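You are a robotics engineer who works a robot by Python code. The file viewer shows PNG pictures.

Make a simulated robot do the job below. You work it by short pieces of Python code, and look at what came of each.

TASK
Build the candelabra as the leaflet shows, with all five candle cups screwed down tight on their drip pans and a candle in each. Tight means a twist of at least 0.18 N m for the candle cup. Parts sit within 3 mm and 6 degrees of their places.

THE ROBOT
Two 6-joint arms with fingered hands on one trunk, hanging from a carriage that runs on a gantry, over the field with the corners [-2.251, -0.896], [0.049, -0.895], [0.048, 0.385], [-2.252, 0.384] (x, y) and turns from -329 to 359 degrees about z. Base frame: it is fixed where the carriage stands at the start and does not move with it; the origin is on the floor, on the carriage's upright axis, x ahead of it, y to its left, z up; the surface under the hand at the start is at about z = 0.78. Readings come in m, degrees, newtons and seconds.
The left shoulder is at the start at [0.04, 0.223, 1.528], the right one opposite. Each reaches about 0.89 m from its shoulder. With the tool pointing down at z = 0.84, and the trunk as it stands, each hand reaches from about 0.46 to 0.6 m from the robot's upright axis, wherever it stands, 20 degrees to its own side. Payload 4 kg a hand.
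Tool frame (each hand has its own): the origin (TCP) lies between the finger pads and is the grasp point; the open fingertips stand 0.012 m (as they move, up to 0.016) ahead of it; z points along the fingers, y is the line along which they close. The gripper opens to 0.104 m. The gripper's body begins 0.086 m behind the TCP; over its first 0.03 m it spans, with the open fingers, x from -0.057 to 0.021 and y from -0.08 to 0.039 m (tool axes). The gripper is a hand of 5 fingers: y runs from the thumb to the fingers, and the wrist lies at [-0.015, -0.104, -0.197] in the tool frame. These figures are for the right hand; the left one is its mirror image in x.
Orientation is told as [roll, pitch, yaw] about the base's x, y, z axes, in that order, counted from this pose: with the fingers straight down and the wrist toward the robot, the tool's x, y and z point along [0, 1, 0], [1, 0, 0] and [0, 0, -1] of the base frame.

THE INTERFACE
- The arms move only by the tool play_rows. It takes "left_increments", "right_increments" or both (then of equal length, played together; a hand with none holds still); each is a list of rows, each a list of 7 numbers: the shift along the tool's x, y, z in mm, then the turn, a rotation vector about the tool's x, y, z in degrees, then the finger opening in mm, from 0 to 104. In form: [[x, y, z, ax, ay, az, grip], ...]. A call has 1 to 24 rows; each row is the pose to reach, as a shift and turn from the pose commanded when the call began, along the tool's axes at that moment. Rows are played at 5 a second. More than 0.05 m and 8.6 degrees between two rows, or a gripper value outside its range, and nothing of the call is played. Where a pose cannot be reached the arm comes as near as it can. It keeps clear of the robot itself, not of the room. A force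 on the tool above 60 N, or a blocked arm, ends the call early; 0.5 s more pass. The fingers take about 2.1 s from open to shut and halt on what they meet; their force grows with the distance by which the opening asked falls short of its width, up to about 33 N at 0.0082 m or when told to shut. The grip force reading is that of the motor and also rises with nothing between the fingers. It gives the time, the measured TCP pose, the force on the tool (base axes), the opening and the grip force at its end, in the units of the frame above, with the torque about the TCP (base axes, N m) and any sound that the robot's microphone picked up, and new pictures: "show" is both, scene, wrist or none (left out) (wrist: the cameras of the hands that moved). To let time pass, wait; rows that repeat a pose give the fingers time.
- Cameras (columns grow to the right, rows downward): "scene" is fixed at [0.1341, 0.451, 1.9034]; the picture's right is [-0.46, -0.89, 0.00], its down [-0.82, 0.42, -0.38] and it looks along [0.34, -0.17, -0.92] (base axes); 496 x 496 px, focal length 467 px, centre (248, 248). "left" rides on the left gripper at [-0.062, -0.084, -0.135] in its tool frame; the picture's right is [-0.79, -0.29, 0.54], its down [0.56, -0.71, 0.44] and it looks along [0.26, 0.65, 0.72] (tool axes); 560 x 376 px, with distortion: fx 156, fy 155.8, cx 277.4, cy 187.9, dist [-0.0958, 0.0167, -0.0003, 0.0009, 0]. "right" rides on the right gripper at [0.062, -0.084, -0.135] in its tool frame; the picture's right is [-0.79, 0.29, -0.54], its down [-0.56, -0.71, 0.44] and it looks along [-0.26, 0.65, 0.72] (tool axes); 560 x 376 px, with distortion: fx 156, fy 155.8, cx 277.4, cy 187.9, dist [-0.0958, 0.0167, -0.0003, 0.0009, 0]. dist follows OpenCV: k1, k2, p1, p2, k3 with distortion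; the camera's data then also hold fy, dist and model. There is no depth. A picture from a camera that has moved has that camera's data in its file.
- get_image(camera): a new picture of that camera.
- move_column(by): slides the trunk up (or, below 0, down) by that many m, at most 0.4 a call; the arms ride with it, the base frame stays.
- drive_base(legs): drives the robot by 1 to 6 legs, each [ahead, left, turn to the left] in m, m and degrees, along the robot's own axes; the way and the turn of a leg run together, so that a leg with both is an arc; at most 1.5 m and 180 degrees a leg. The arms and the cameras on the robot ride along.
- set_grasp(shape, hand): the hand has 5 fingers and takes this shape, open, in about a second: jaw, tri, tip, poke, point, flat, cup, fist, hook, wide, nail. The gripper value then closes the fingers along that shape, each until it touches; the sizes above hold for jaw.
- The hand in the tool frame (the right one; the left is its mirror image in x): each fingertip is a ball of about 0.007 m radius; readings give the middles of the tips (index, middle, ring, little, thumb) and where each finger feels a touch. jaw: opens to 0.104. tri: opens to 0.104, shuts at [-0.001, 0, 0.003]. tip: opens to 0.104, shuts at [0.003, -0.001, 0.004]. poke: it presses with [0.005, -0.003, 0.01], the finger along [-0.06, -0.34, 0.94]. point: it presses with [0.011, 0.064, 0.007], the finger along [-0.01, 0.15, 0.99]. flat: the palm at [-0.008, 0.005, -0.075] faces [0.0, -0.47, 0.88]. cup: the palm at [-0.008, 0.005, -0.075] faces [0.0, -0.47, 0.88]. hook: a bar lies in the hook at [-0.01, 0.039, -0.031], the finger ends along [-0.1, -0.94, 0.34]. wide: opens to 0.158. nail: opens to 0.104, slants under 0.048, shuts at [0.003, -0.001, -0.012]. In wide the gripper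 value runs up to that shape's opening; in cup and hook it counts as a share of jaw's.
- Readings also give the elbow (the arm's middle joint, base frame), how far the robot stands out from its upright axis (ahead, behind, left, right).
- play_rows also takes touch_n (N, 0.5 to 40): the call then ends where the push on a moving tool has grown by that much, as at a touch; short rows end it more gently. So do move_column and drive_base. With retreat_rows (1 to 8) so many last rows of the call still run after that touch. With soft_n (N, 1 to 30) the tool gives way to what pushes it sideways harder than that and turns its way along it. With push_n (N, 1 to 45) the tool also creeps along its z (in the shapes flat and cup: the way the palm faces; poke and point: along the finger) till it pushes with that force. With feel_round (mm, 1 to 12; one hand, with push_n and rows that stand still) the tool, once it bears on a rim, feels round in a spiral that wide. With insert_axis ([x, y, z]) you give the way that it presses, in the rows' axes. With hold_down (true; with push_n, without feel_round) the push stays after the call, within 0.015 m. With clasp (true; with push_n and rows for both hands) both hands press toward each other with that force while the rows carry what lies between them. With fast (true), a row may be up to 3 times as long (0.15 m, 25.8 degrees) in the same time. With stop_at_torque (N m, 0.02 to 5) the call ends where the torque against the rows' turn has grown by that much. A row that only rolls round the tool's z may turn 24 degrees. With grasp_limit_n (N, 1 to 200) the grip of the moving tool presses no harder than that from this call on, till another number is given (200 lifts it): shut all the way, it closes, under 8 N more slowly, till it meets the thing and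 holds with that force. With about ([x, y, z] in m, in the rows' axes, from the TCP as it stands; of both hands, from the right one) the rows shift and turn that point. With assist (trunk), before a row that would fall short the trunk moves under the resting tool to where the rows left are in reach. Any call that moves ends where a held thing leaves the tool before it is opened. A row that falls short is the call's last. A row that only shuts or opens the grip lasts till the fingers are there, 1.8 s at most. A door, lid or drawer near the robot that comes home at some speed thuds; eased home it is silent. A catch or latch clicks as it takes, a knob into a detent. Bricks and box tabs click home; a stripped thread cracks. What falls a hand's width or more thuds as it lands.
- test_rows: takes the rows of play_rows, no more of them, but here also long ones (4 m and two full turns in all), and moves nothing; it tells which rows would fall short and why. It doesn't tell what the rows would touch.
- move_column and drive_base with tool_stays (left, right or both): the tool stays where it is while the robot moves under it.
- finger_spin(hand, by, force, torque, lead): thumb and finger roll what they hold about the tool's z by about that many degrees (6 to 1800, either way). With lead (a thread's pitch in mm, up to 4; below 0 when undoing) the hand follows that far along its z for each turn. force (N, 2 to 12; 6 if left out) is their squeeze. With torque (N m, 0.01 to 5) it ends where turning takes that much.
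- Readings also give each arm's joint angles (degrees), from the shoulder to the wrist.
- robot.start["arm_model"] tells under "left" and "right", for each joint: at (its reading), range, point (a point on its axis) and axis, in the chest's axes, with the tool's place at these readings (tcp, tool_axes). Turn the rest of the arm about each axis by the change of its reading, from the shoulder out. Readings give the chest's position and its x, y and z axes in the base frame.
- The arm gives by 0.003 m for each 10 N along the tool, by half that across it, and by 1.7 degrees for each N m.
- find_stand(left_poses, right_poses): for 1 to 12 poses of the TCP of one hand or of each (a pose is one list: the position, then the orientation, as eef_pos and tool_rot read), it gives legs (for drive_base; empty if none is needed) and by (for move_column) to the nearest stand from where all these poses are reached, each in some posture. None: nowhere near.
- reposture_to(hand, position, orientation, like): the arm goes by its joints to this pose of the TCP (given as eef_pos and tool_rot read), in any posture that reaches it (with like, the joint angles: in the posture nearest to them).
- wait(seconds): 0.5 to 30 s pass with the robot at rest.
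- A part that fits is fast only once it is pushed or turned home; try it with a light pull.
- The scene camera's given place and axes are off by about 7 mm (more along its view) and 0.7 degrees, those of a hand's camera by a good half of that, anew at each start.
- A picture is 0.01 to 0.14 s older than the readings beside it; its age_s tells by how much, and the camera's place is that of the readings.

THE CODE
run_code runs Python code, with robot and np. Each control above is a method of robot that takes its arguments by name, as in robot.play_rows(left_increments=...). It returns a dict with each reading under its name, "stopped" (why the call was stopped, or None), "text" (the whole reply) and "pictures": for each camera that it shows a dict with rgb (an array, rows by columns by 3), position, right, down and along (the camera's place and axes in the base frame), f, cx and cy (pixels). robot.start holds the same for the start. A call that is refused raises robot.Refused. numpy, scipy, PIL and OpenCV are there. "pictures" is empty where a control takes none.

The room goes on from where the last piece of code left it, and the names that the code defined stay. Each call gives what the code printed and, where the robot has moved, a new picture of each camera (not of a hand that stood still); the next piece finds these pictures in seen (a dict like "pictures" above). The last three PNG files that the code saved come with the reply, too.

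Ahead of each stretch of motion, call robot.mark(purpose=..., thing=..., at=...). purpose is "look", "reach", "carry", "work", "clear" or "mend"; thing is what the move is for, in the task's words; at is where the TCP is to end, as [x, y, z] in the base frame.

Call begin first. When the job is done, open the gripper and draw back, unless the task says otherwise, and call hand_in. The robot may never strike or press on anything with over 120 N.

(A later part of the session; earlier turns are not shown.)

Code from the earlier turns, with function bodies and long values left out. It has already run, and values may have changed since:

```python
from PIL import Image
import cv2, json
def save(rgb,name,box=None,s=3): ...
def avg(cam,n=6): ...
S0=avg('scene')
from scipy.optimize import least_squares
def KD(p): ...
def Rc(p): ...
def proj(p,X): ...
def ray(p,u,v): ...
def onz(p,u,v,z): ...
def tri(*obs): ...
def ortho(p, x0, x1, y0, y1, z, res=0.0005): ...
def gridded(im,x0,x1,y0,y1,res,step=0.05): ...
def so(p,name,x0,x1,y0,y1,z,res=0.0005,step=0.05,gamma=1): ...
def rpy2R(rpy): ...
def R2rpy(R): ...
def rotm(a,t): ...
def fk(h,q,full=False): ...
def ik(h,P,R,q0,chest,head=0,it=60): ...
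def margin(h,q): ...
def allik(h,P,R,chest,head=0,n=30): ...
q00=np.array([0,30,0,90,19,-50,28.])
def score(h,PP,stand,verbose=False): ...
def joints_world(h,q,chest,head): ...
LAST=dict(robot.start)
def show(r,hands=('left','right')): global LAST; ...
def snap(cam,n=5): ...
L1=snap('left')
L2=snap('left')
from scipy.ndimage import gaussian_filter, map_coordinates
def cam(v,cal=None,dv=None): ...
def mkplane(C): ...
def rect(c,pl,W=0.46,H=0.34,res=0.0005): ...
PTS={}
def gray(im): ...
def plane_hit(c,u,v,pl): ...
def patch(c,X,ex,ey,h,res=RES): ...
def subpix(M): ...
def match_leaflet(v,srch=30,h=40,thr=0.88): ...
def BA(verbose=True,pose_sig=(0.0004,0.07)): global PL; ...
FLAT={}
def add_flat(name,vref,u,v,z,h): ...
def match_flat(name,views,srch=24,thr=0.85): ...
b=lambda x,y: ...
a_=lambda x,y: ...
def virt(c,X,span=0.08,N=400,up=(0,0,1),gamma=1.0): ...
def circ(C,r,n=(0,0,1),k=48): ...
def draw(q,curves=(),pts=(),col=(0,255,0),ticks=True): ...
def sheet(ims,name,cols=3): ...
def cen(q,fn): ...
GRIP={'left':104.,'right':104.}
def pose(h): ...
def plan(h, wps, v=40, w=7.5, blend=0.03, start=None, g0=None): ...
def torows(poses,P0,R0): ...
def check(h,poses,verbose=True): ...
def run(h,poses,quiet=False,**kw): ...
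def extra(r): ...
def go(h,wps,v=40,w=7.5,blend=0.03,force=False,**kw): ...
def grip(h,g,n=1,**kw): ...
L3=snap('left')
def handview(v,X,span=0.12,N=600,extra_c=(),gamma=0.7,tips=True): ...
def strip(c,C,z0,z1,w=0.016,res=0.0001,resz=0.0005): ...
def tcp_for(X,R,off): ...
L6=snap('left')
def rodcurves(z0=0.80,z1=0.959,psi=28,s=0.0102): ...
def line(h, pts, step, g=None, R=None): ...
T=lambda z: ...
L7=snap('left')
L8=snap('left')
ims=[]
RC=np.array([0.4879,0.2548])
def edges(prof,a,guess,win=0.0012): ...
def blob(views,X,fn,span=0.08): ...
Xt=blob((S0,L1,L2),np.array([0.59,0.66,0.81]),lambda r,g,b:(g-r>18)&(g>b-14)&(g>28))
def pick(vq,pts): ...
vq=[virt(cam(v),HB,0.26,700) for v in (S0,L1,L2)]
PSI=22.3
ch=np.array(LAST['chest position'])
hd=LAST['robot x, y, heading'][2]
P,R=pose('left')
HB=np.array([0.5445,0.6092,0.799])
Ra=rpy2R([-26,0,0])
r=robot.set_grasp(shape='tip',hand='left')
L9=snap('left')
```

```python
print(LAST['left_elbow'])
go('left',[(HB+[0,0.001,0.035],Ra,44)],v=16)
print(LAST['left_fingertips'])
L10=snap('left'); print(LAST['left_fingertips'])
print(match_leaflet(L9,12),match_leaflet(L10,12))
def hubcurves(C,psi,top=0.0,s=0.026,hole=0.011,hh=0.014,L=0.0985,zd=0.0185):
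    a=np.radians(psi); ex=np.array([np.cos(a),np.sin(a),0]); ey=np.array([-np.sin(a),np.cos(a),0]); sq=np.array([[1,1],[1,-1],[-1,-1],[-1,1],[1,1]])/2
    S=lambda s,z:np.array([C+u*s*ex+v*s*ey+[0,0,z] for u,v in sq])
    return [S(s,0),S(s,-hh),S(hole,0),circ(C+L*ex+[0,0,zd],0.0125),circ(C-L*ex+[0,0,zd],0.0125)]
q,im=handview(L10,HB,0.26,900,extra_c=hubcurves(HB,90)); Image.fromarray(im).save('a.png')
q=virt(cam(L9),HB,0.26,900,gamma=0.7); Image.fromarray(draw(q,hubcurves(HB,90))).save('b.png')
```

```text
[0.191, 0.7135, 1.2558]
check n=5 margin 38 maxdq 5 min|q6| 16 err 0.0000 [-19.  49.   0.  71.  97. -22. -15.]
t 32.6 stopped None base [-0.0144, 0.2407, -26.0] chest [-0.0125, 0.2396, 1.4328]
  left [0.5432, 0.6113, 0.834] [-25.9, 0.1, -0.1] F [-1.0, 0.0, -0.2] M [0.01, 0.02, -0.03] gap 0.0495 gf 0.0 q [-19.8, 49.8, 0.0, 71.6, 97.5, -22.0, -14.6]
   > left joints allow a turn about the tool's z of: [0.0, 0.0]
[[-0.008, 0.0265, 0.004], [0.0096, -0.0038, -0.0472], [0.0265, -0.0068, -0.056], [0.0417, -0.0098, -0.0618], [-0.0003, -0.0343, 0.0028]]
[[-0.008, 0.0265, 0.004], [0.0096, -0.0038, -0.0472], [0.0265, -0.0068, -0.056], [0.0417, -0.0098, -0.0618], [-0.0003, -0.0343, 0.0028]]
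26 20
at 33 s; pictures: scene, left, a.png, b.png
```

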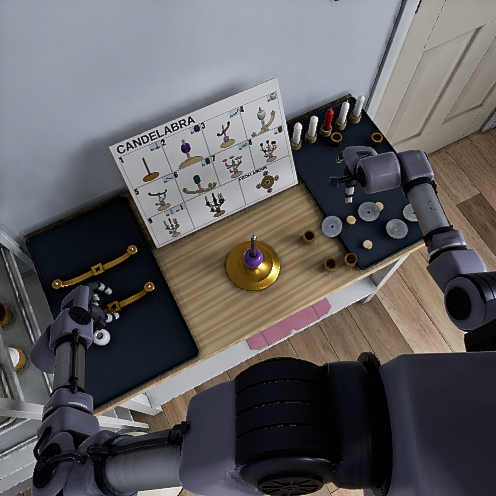

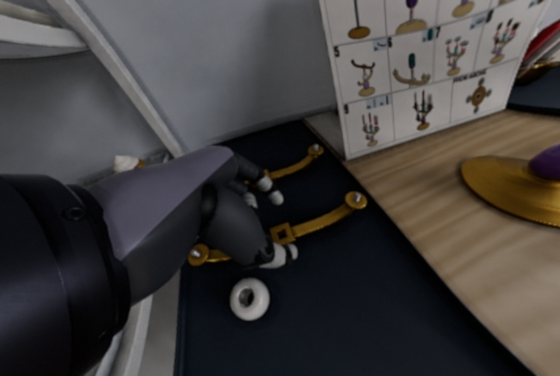

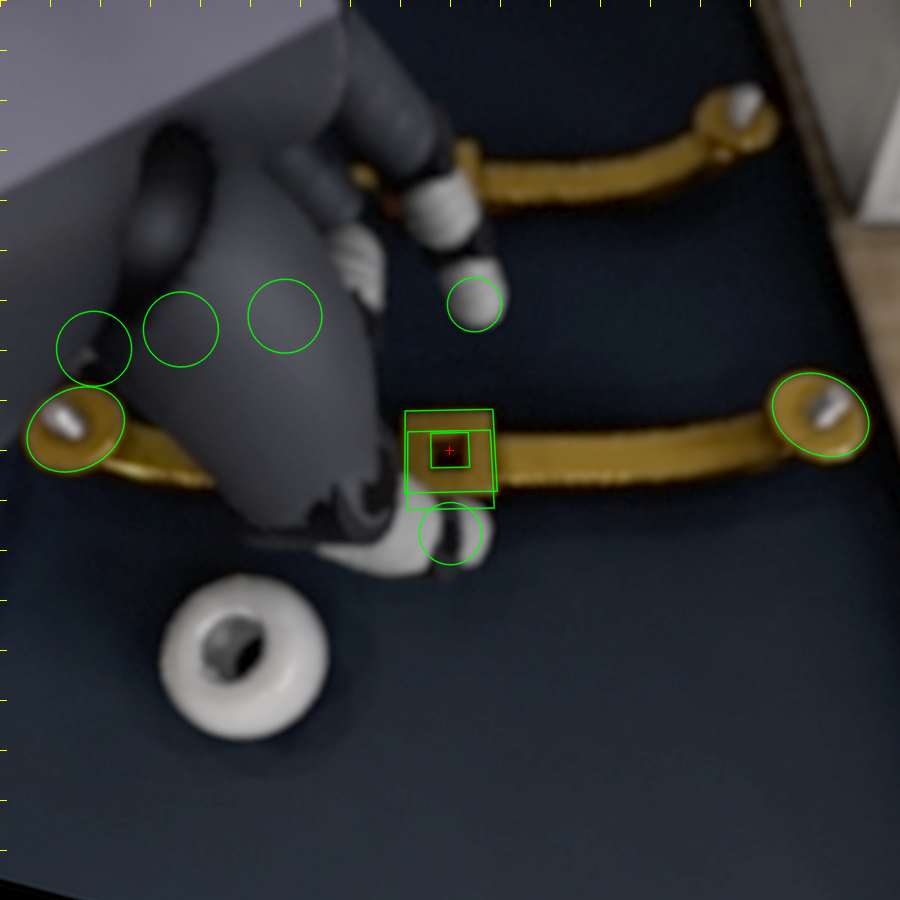

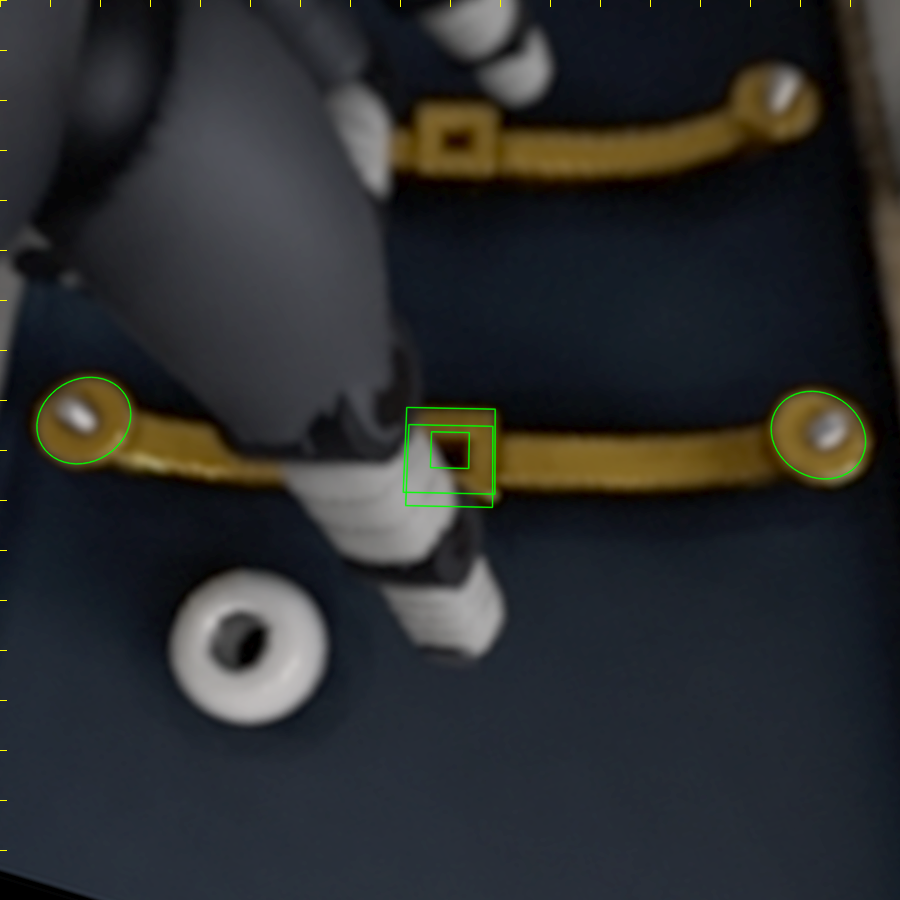

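```python
qn=np.array(LAST['left_joint angles'])
for th in (-8.5,-6,-4):
    Rt=rotm([0,0,1],np.radians(th)); print(th)
    for P,o in [([*RC,0.985],[-26,0,PSI]),([*RC,0.93],[-26,0,PSI]),([*RC,0.865],[-26,0,PSI]),([0.5445,0.609,0.795],[-26,0,0]),([0.5445,0.609,0.86],[-26,0,0]),([0.53,0.53,0.93],[-26,0,5])]:
        q,e=ik('left',P,rpy2R(o)@Rt,qn if P[1]>0.5 else q00,ch,hd); w=joints_world('left',q,ch,hd); print('  ',np.round(P,3),o,np.round(q),round(margin('left',q)),round(e,4),np.round(w[2],2))
for f in np.arange(0,1.01,0.25):
    pass
# hub thickness from the side view in L3
q=virt(cam(L3),HB,0.07,700,gamma=0.5); Image.fromarray(draw(q,hubcurves(HB,90))).save('a.png')
q=virt(cam(L2),HB,0.07,700,gamma=0.5); Image.fromarray(draw(q,hubcurves(HB,90))).save('b.png')
```

```text
-8.5
   [0.488 0.255 0.985] [-26, 0, 22.3] [-10. -17.   0. 115. -29. -65.  59.] 6 0.0 [0.05 0.34 1.1 ]
   [0.488 0.255 0.93 ] [-26, 0, 22.3] [-11. -14.   0. 106. -30. -56.  66.] 9 0.0 [0.05 0.36 1.1 ]
   [0.488 0.255 0.865] [-26, 0, 22.3] [-11. -11.   0.  92. -33. -45.  75.] 12 0.0 [0.06 0.38 1.1 ]
   [0.544 0.609 0.795] [-26, 0, 0] [-13.  42.   0.  64.  83. -23.  -3.] 53 0.0 [0.2  0.64 1.18]
   [0.544 0.609 0.86 ] [-26, 0, 0] [-26.  51.   0.  82.  67. -19.  25.] 40 0.0 [0.18 0.69 1.22]
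   [0.53 0.53 0.93] [-26, 0, 5] [-36.  53.   0. 102.  18. -25.  81.] 30 0.0 [0.15 0.71 1.25]
-6
   [0.488 0.255 0.985] [-26, 0, 22.3] [-10. -17.   0. 115. -28. -63.  57.] 6 0.0 [0.05 0.35 1.1 ]
   [0.488 0.255 0.93 ] [-26, 0, 22.3] [-12. -14.   0. 106. -29. -54.  64.] 9 0.0 [0.05 0.37 1.1 ]
   [0.488 0.255 0.865] [-26, 0, 22.3] [-12. -11.   0.  93. -32. -43.  73.] 12 0.0 [0.06 0.38 1.1 ]
   [0.544 0.609 0.795] [-26, 0, 0] [-13.  43.   0.  63.  89. -23. -11.] 53 0.0 [0.2  0.65 1.18]
   [0.544 0.609 0.86 ] [-26, 0, 0] [-26.  52.   0.  81.  73. -18.  17.] 40 0.0 [0.18 0.69 1.23]
   [0.53 0.53 0.93] [-26, 0, 5] [-37.  53.   0. 102.  19. -23.  79.] 29 0.0 [0.15 0.71 1.25]
-4
   [0.488 0.255 0.985] [-26, 0, 22.3] [-11. -16.   0. 116. -27. -62.  55.] 7 0.0 [0.05 0.35 1.1 ]
   [0.488 0.255 0.93 ] [-26, 0, 22.3] [-12. -13.   0. 106. -28. -53.  62.] 10 0.0 [0.05 0.37 1.1 ]
   [0.488 0.255 0.865] [-26, 0, 22.3] [-12. -10.   0.  93. -31. -42.  71.] 13 0.0 [0.06 0.38 1.1 ]
   [0.544 0.609 0.795] [-26, 0, 0] [-12.  44.   0.  62.  95. -24. -18.] 54 0.0 [0.2  0.65 1.18]
   [0.544 0.609 0.86 ] [-26, 0, 0] [-26.  52.   0.  80.  79. -18.  11.] 40 0.0 [0.18 0.69 1.23]
   [0.53 0.53 0.93] [-26, 0, 5] [-37.  53.   0. 101.  20. -21.  77.] 29 0.0 [0.15 0.71 1.25]
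at 33 s; pictures: a.png, b.png
```

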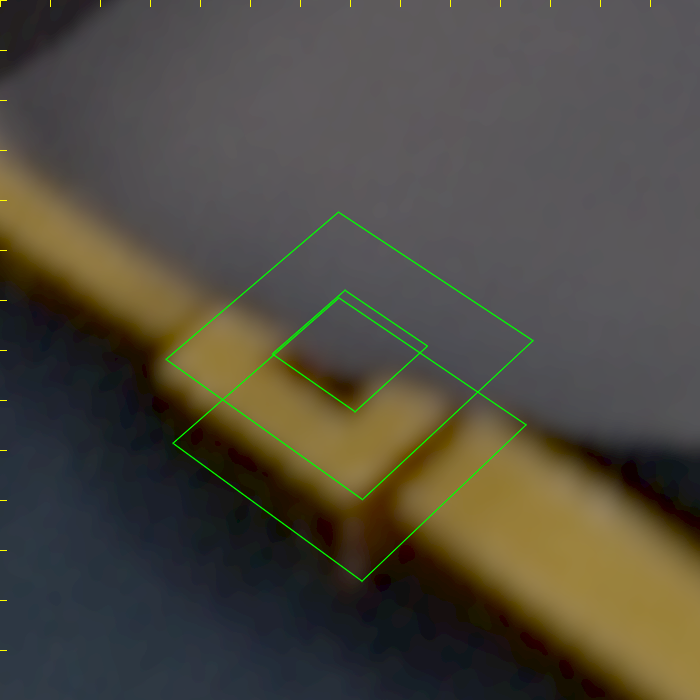

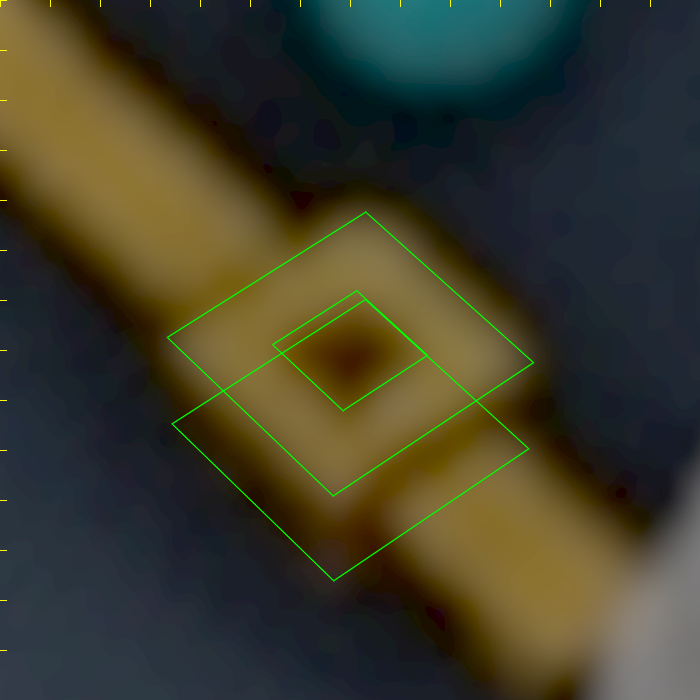

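```python
Rt8=rotm([0,0,1],np.radians(-8)); Ra=rpy2R([-26,0,0])@Rt8
midt=np.array([-0.0033,-0.003,0.0035])
Pg=tcp_for([0.5443,0.6095,0.7930],Ra,midt); print(Pg)
robot.mark(purpose='reach',thing='first arm',at=list(Pg))
ps=plan('left',[(Pg+[0,0,0.018],Ra,42),(Pg,Ra,42)],v=6,w=3,blend=0.004); check('left',ps)
r=run('left',ps,touch_n=2.5)
P,R=pose('left'); print([np.round(P+R@np.array(t),4) for t in LAST['left_fingertips']])
L11=snap('left')
q,im=handview(L11,HB,0.26,900,extra_c=hubcurves(HB,90)); Image.fromarray(im).save('a.png')
```

```text
[0.54681153 0.61434672 0.7945302 ]
check n=9 margin 47 maxdq 4 min|q6| 22 err 0.0000 [-12.  43.   0.  62.  87. -23.  -8.]
t 34.6 stopped stopped in row 7 (left hand): the force on the tool changed by as much as was asked; the commanded pose now lies on the row's line, as far along as the tool got base [-0.0144, 0.2407, -26.0] chest [-0.0125, 0.2395, 1.4327]
  left [0.5485, 0.6135, 0.8114] [-26.2, 3.3, 6.9] F [-0.4, 0.1, -0.3] M [0.02, 0.0, -0.01] gap 0.0425 gf 0.0 q [-15.5, 44.9, 0.0, 67.2, 84.4, -22.4, -2.0]
   > left joints allow a turn about the tool's z of: [0.0, 0.0]
   > stopped in row 7 (left hand): the force on the tool changed by as much as was asked; the commanded pose now lies on the row's line, as far along as the tool got
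[array([0.578 , 0.608 , 0.8109]), array([0.5434, 0.6425, 0.8497]), array([0.5372, 0.6597, 0.8495]), array([0.5328, 0.6758, 0.8478]), array([0.5198, 0.608 , 0.8105])]
at 35 s; pictures: scene, left, a.png
```

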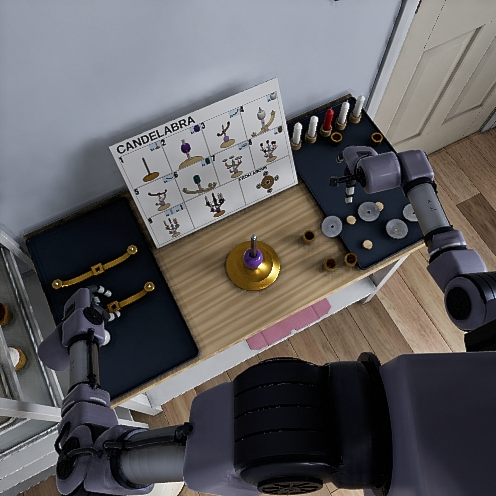

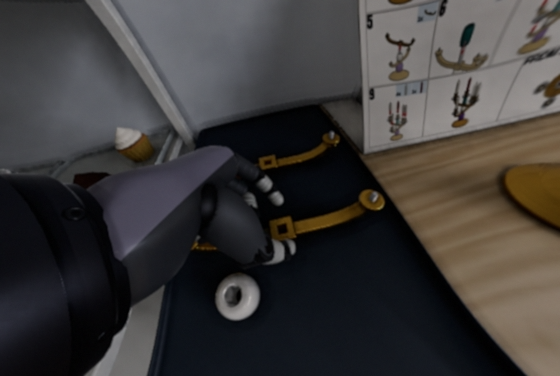

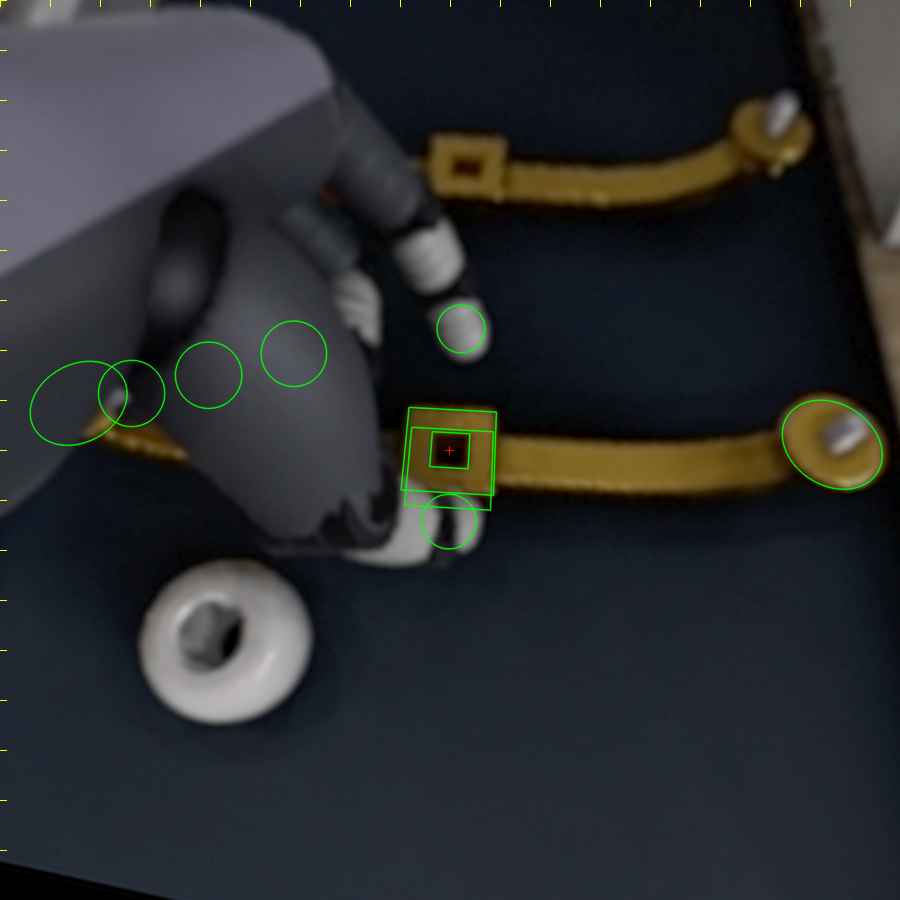

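```python
S5=snap('scene'); print(LAST['left_fingertips'], LAST['left_elbow'])
w=joints_world('left',np.array(LAST['left_joint angles']),ch,hd); print(np.round(w,3))
q=virt(cam(S5),[0.53,0.67,0.85],0.4,1000,gamma=0.6); Image.fromarray(draw(q,hubcurves(HB,90)+[circ(Xt+[0,0,0.022],0.012),circ(Xt,0.016)],pts=list(w[2:]))).save('a.png')
q=virt(cam(L11),Xt,0.2,700,gamma=0.5); Image.fromarray(draw(q,[circ(Xt+[0,0,0.022],0.012),circ(Xt,0.016),circ(Xt-[0,0,0.022],0.012)])).save('b.png')
save((255*(L11['rgb']/255.)**0.6).astype(np.uint8),'c.png',(0,0,300,376),3)
F=[robot.get_image(camera='scene').get('left_force') for i in range(3)]; print(F)
```

```text
[[-0.0086, 0.0286, 0.0029], [0.0096, -0.0038, -0.0472], [0.0257, -0.0079, -0.0547], [0.0414, -0.0102, -0.0603], [-0.0007, -0.0291, 0.0032]] [0.1976, 0.6552, 1.1909]
[[0.09  0.359 1.433]
 [0.121 0.422 1.433]
 [0.195 0.657 1.19 ]
 [0.273 0.671 1.123]
 [0.442 0.702 0.987]
 [0.475 0.686 0.946]]
[None, None, None]
at 35 s; pictures: a.png, b.png, c.png
```

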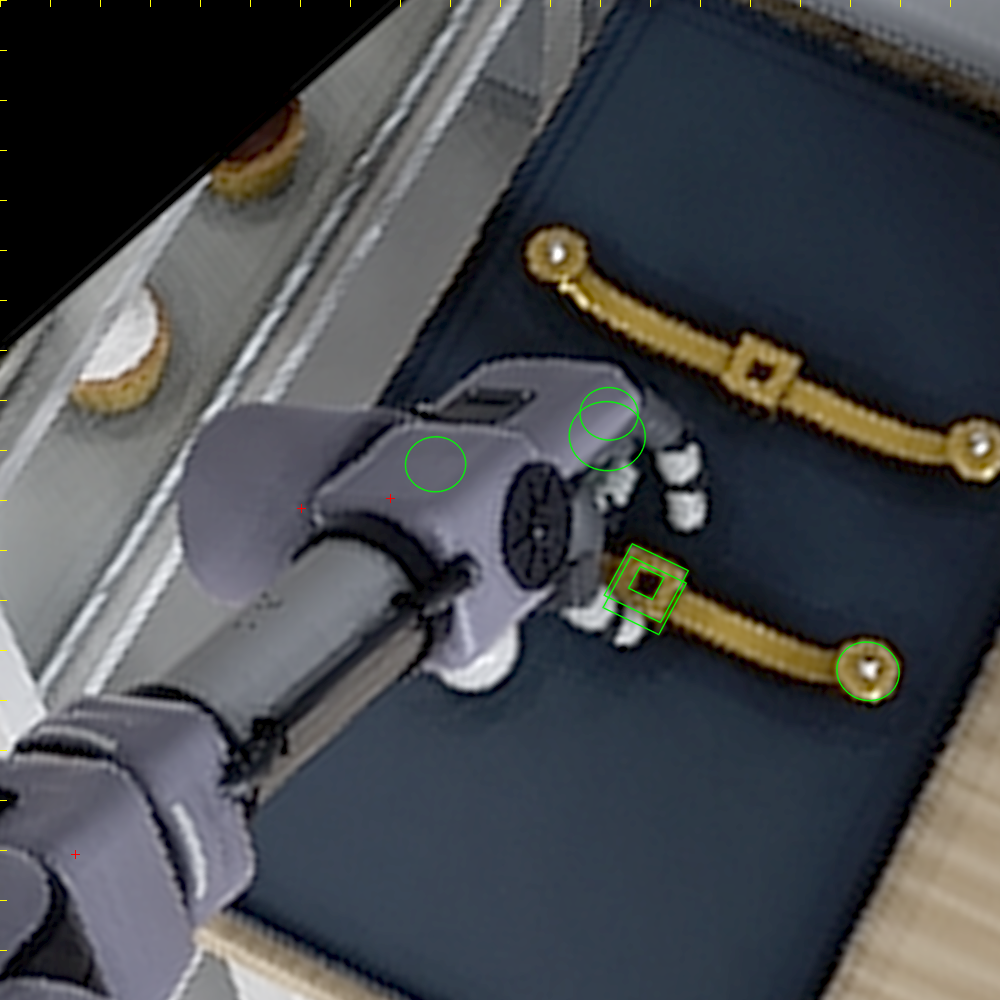

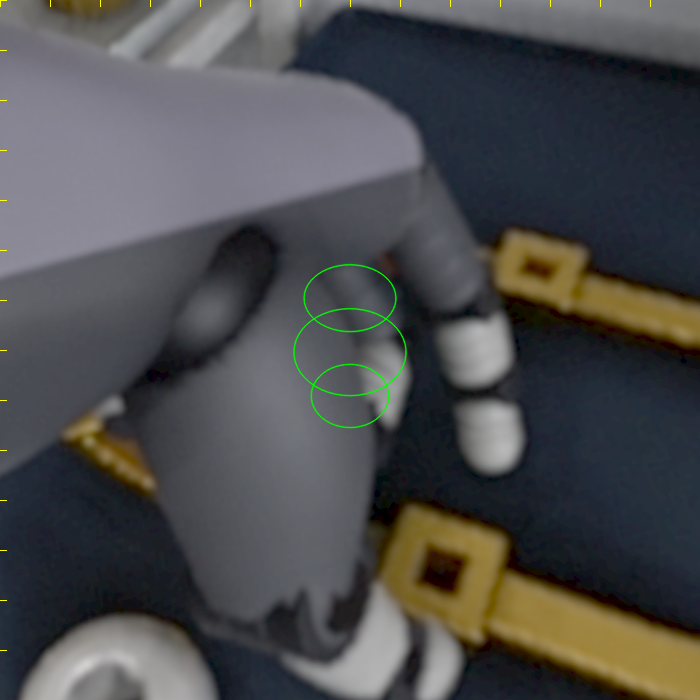

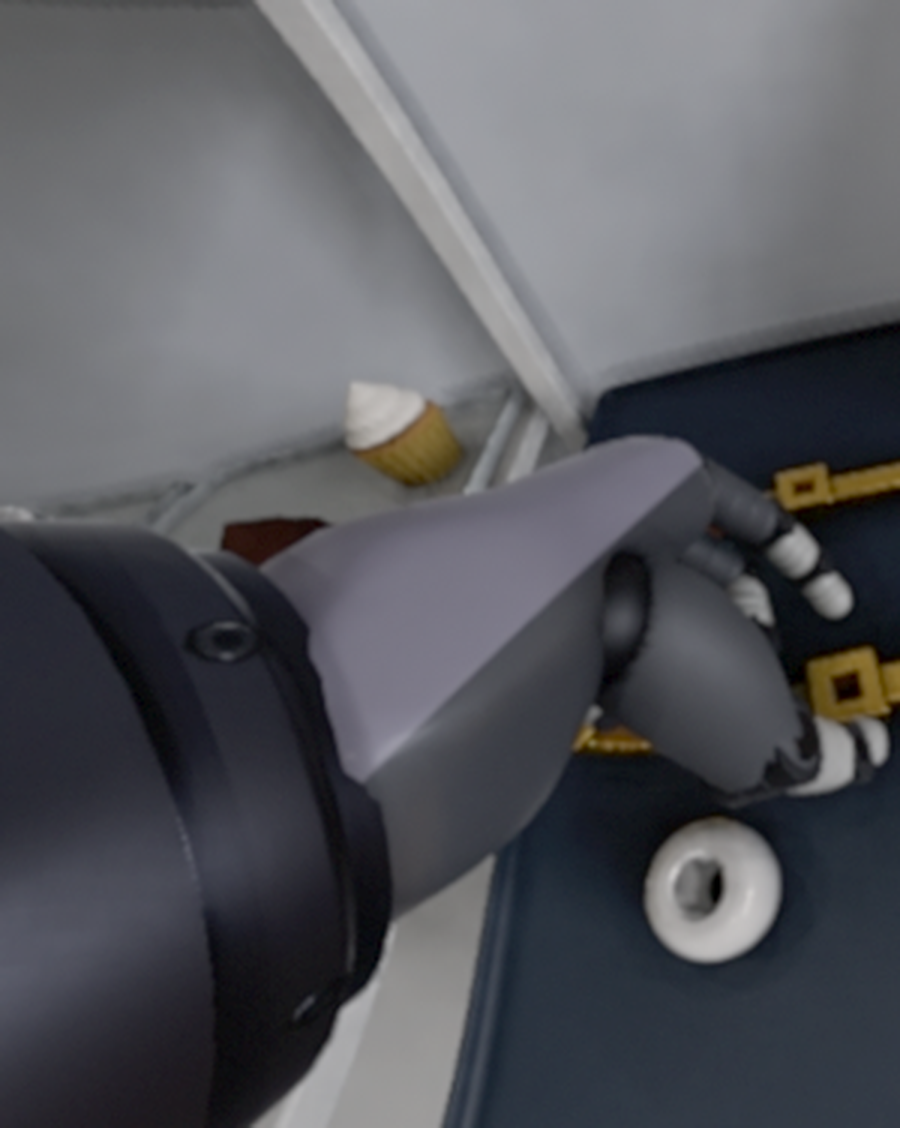

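```python
qa=virt(cam(S5),[0.56,0.63,0.83],0.12,700,gamma=0.6); qb=virt(cam(L11),[0.56,0.63,0.83],0.12,700,gamma=0.6)
P,R=pose('left')
tp=[P+R@np.array(t) for t in LAST['left_fingertips']]
cv=[circ(Xt+[0,0,0.022],0.012)]
sheet([draw(qa,cv+[circ(t,0.007,qa['along']) for t in tp]),draw(qb,cv+[circ(t,0.007,qb['along']) for t in tp])],'a.png',2)
q1=virt(cam(S5),[0.53,0.67,0.85],0.4,1000); q2=virt(cam(L11),Xt,0.2,700)
for nm,a,b in(('mid knuckle',(618,483),(380,375)),('index mid',(678,462),(476,350)),('index tip',(685,510),(490,440))):
    X,e=tri((q1,*a),(q2,*b)); print(nm,np.round(X,4),np.round(R.T@(X-P),4),e)
```

```text
mid knuckle [0.5603 0.6321 0.8454] [-0.0001  0.012  -0.0387] [array([-0.2, -0.1]), array([0.4, 0.1])]
index mid [0.5856 0.6166 0.832 ] [-0.0113  0.0359 -0.0197] [array([0.1, 0.1]), array([-0.3, -0.1])]
index tip [0.5763 0.6074 0.8109] [-0.0089  0.0269  0.0032] [array([0.2, 0.3]), array([-0.4, -0.5])]
at 35 s; pictures: a.png
```

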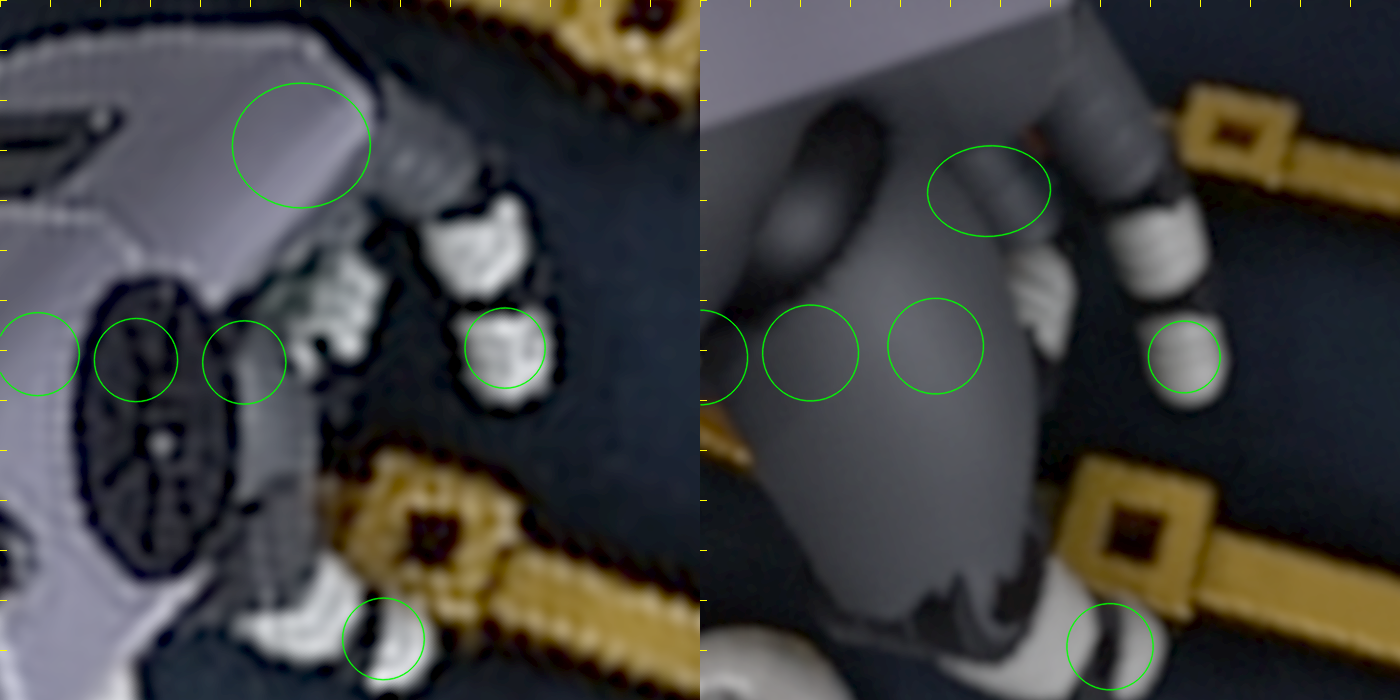

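```python
midt=np.array([-0.0037,-0.0003,0.003])
Pg=tcp_for([0.5441,0.6095,0.7930],Ra,midt); print(Pg)
r=run('left',line('left',[Pg+[0,0,0.012],Pg],4,g=42,R=Ra),touch_n=4)
P,R=pose('left'); print([np.round(P+R@np.array(t),4) for t in LAST['left_fingertips']])
L11=snap('left')
q,im=handview(L11,HB,0.26,900,extra_c=hubcurves(HB,90)); Image.fromarray(im).save('a.png')
```

```text
[0.54388214 0.61414581 0.79407189]
t 36.6 stopped stopped in row 6 (left hand): the force on the tool changed by as much as was asked; the commanded pose now lies on the row's line, as far along as the tool got base [-0.0144, 0.2407, -26.0] chest [-0.0125, 0.2396, 1.4327]
  left [0.5442, 0.6145, 0.7956] [-25.5, 3.4, 7.4] F [-0.1, -0.2, 1.4] M [0.0, -0.01, -0.01] gap 0.0426 gf 0.1 q [-13.6, 43.1, 0.0, 63.6, 85.4, -22.5, -5.7]
   > left_touch: [[-0.004, 0.0285, 0.0117], -, -, -, -]
   > left joints allow a turn about the tool's z of: [0.0, 0.0]
   > stopped in row 6 (left hand): the force on the tool changed by as much as was asked; the commanded pose now lies on the row's line, as far along as the tool got
[array([0.5721, 0.6088, 0.7931]), array([0.539 , 0.643 , 0.8342]), array([0.5326, 0.6601, 0.8343]), array([0.5281, 0.6763, 0.8327]), array([0.5155, 0.6087, 0.7947])]
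at 37 s; pictures: scene, left, a.png
```

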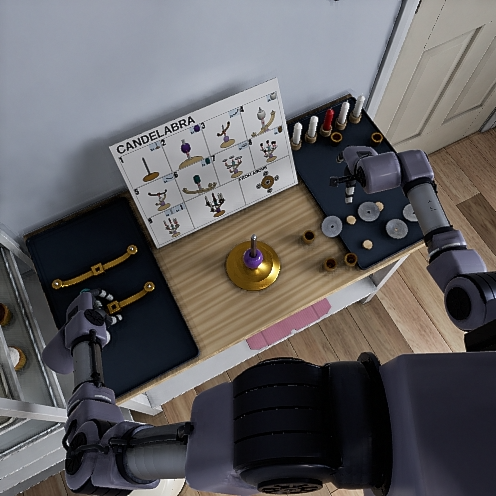

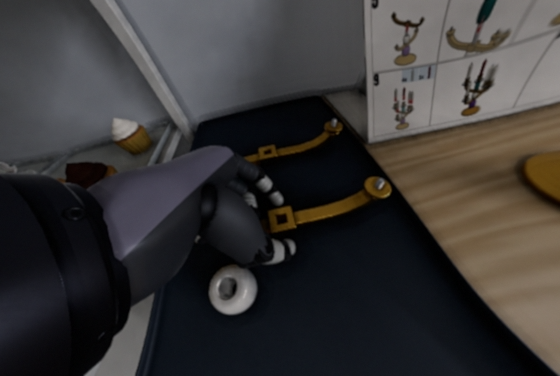

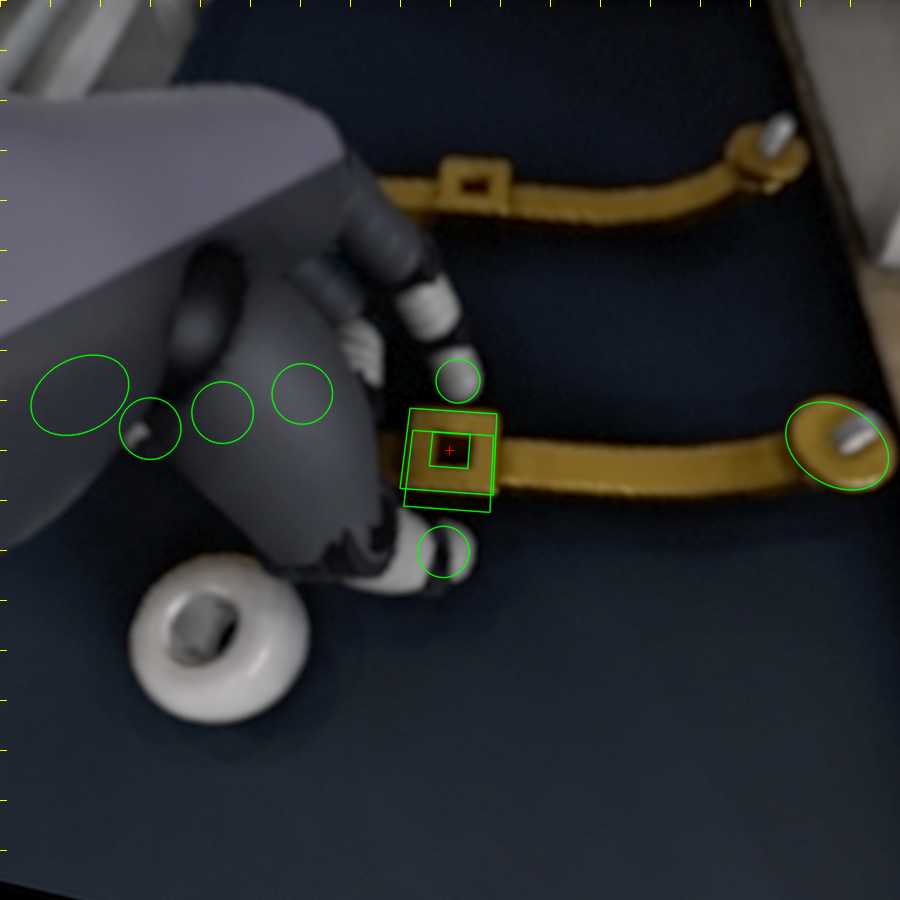

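```python
P,R=pose('left')
r=run('left',[(P+[0,0,0.0007],R,36)],quiet=True,grasp_limit_n=22)
r=grip('left',0,grasp_limit_n=22)
P,R=pose('left'); print([np.round(P+R@np.array(t),4) for t in LAST['left_fingertips']])
L12=snap('left')
q,im=handview(L12,HB,0.26,900,extra_c=hubcurves(HB,90)); Image.fromarray(im).save('a.png')
```

```text
> left_touch: [[-0.004, 0.0281, 0.0116], -, -, -, -]
   > left joints allow a turn about the tool's z of: [0.0, 0.0]
   > stopped in row 1 (left hand): the held thing left the tool; the commanded pose is now the measured one
t 38.4 stopped None base [-0.0145, 0.2407, -26.0] chest [-0.0126, 0.2397, 1.4328]
  left [0.5424, 0.6158, 0.7949] [-25.5, 3.7, 7.4] F [-1.8, -0.2, 3.8] M [-0.01, 0.16, 0.02] gap 0.0263 gf 0.1 q [-13.8, 43.1, 0.0, 63.8, 85.1, -22.6, -5.2]
   > left_mean force: [-1.3, 0.1, 2.74]
   > left_touch: [[-0.006, 0.0124, 0.0036], -, -, -, [0.0052, -0.0273, 0.0129]]
   > right_mean force: [0.32, 0.0, -0.06]
   > left joints allow a turn about the tool's z of: [0.0, 0.0]
  tips [[-0.0073, 0.0197, 0.0038], [0.0096, -0.0038, -0.0472], [0.0259, -0.0074, -0.0564], [0.042, -0.0102, -0.0615], [-0.0014, -0.0252, 0.0043]]
[array([0.5629, 0.6102, 0.7933]), array([0.5374, 0.6444, 0.8335]), array([0.5315, 0.6624, 0.8351]), array([0.5264, 0.6786, 0.8329]), array([0.5177, 0.6094, 0.7933])]
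at 39 s; pictures: scene, left, a.png
```

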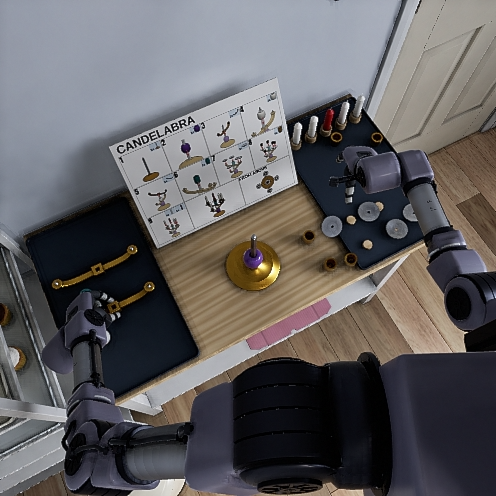

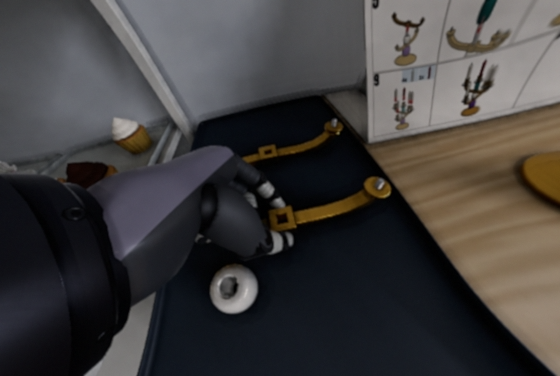

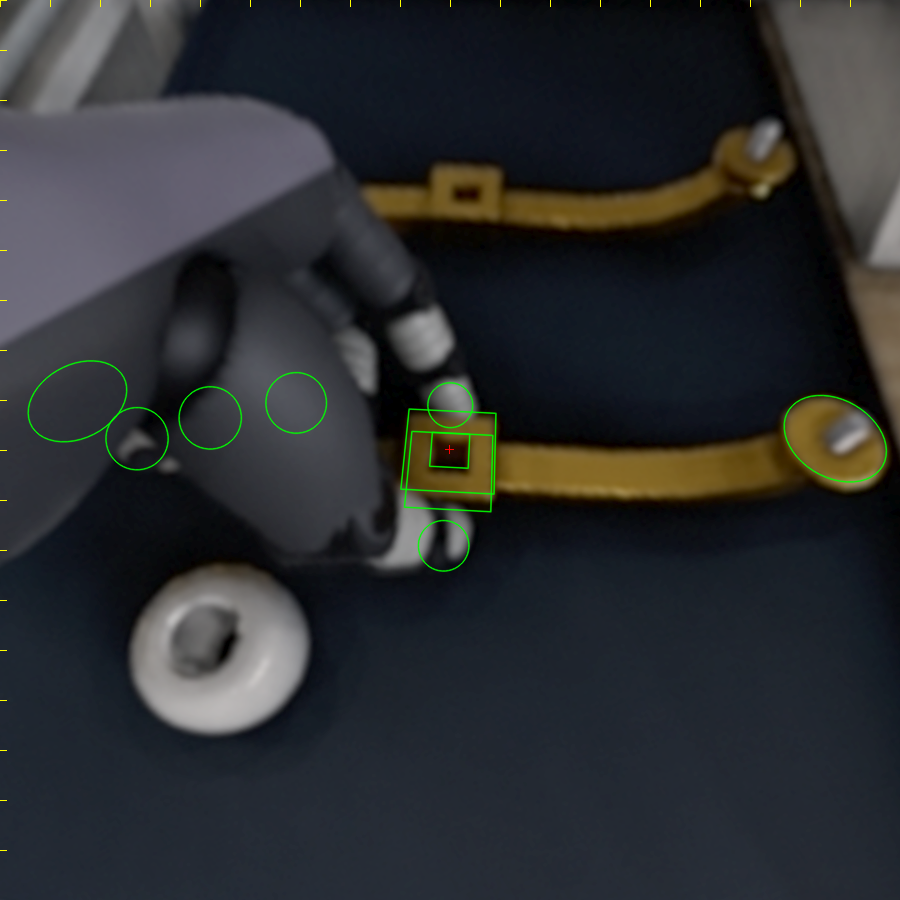

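```python
P,R=pose('left')
r=run('left',[(P+[0.0005,0,0.0022],R,30),(P+[0.0005,0,0.0022],R,30)],grasp_limit_n=22)
print(r['left_fingertips'])
r=grip('left',0,grasp_limit_n=22)
P,R=pose('left'); print([np.round(P+R@np.array(t),4) for t in LAST['left_fingertips']])
L12=snap('left')
q,im=handview(L12,HB,0.26,900,extra_c=hubcurves(HB,90)); Image.fromarray(im).save('a.png')
```

```text
t 39.9 stopped None base [-0.0144, 0.2407, -26.0] chest [-0.0125, 0.2396, 1.4327]
  left [0.5448, 0.6155, 0.7967] [-25.5, 3.5, 7.5] F [0.6, 0.8, -0.6] M [0.01, 0.02, 0.02] gap 0.0295 gf 0.1 q [-14.0, 43.3, 0.0, 64.3, 84.7, -22.4, -4.6]
   > left joints allow a turn about the tool's z of: [0.0, 0.0]
[[-0.0069, 0.0221, 0.0044], [0.0096, -0.0038, -0.0472], [0.0259, -0.0074, -0.0564], [0.042, -0.0102, -0.0615], [0.0003, -0.0233, 0.0025]]
t 41.2 stopped None base [-0.0144, 0.2407, -26.0] chest [-0.0125, 0.2395, 1.4328]
  left [0.5447, 0.615, 0.7966] [-25.5, 3.5, 7.6] F [-1.3, -1.3, 1.1] M [-0.04, 0.05, 0.02] gap 0.0194 gf 22.2 q [-14.0, 43.2, 0.0, 64.3, 84.5, -22.4, -4.4]
   > left_mean force: [0.02, -0.44, 0.44]
   > left_touch: [[-0.0068, 0.0109, 0.0041], -, -, -, [0.0011, -0.0129, 0.0018]]
   > right_mean force: [-0.12, -0.16, 0.07]
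   > left joints allow a turn about the tool's z of: [0.0, 0.0]
  tips [[-0.0065, 0.0155, 0.0041], [0.0104, -0.003, -0.0528], [0.0263, -0.0068, -0.0612], [0.0414, -0.0093, -0.0664], [0.0024, -0.0179, 0.0025]]
[array([0.561 , 0.6095, 0.7948]), array([0.5401, 0.6468, 0.8399]), array([0.534 , 0.6641, 0.8408]), array([0.5293, 0.6795, 0.8392]), array([0.5266, 0.6137, 0.7944])]
at 41 s; pictures: scene, a.png
```

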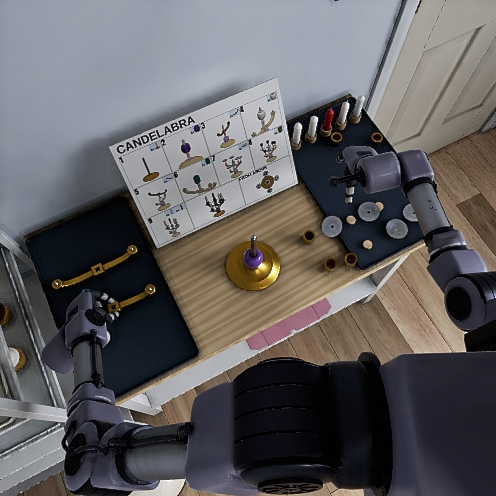

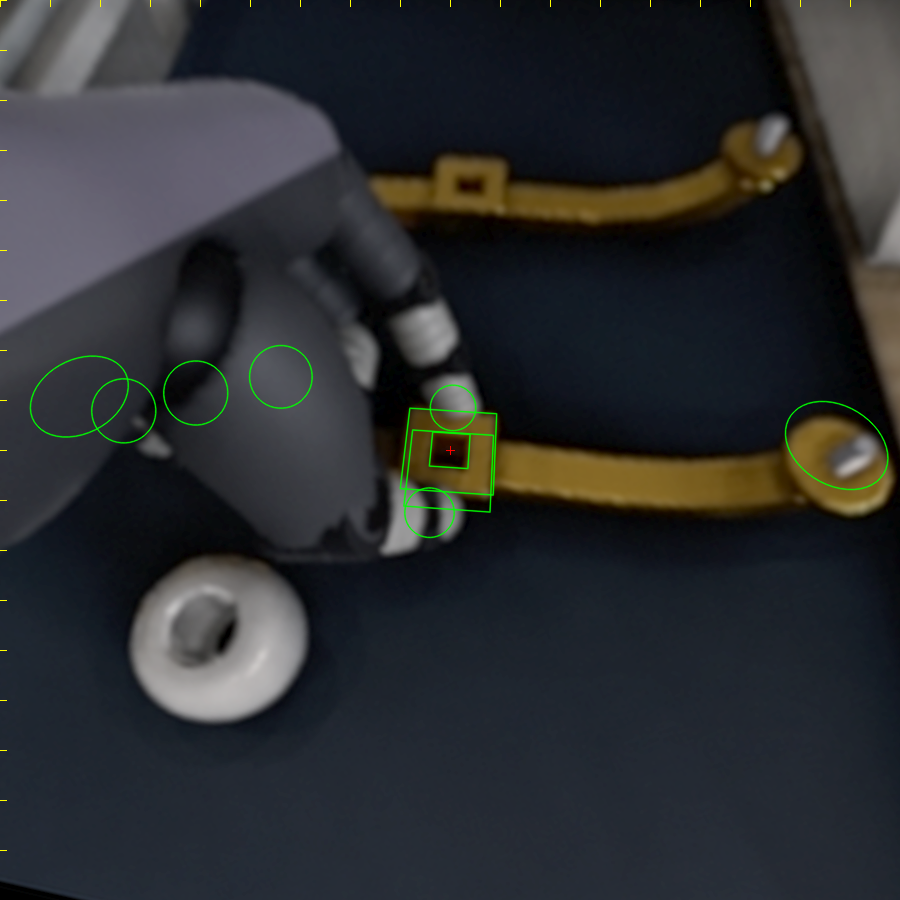

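```python
def oview(c,X,span=0.04,N=500,gamma=0.6,curves=()):
    h=span/2; im=ortho(c,X[0]-h,X[0]+h,X[1]-h,X[1]+h,X[2],span/N)[:N,:N]
    im=np.ascontiguousarray((255*(im/255.)**gamma).astype(np.uint8))
    for cv in curves:
        u=np.c_[(X[1]+h-cv[:,1]),(X[0]+h-cv[:,0])]/span*N
        cv2.polylines(im,[np.round(u*16).astype(np.int32)],False,(0,255,0),1,cv2.LINE_AA,4)
    for k in range(0,N,50): cv2.line(im,(k,0),(k,6),(255,255,0)); cv2.line(im,(0,k),(6,k),(255,255,0))
    return im
c=cam(L12); C=HB.copy(); ps_=86.5
def armviews(c,C,psi,sgn=-1):
    cv=hubcurves(C,psi); a=np.radians(psi); D=C+sgn*0.0985*np.array([np.cos(a),np.sin(a),0])+[0,0,0.0185]
    return [oview(c,C,curves=[cv[0],cv[2]]),oview(c,D,curves=[circ(D,0.0125),circ(D,0.003)])]
sheet(armviews(cam(L11),HB,90)+armviews(c,C,ps_),'a.png',2)
```

```text
at 41 s; pictures: a.png
```

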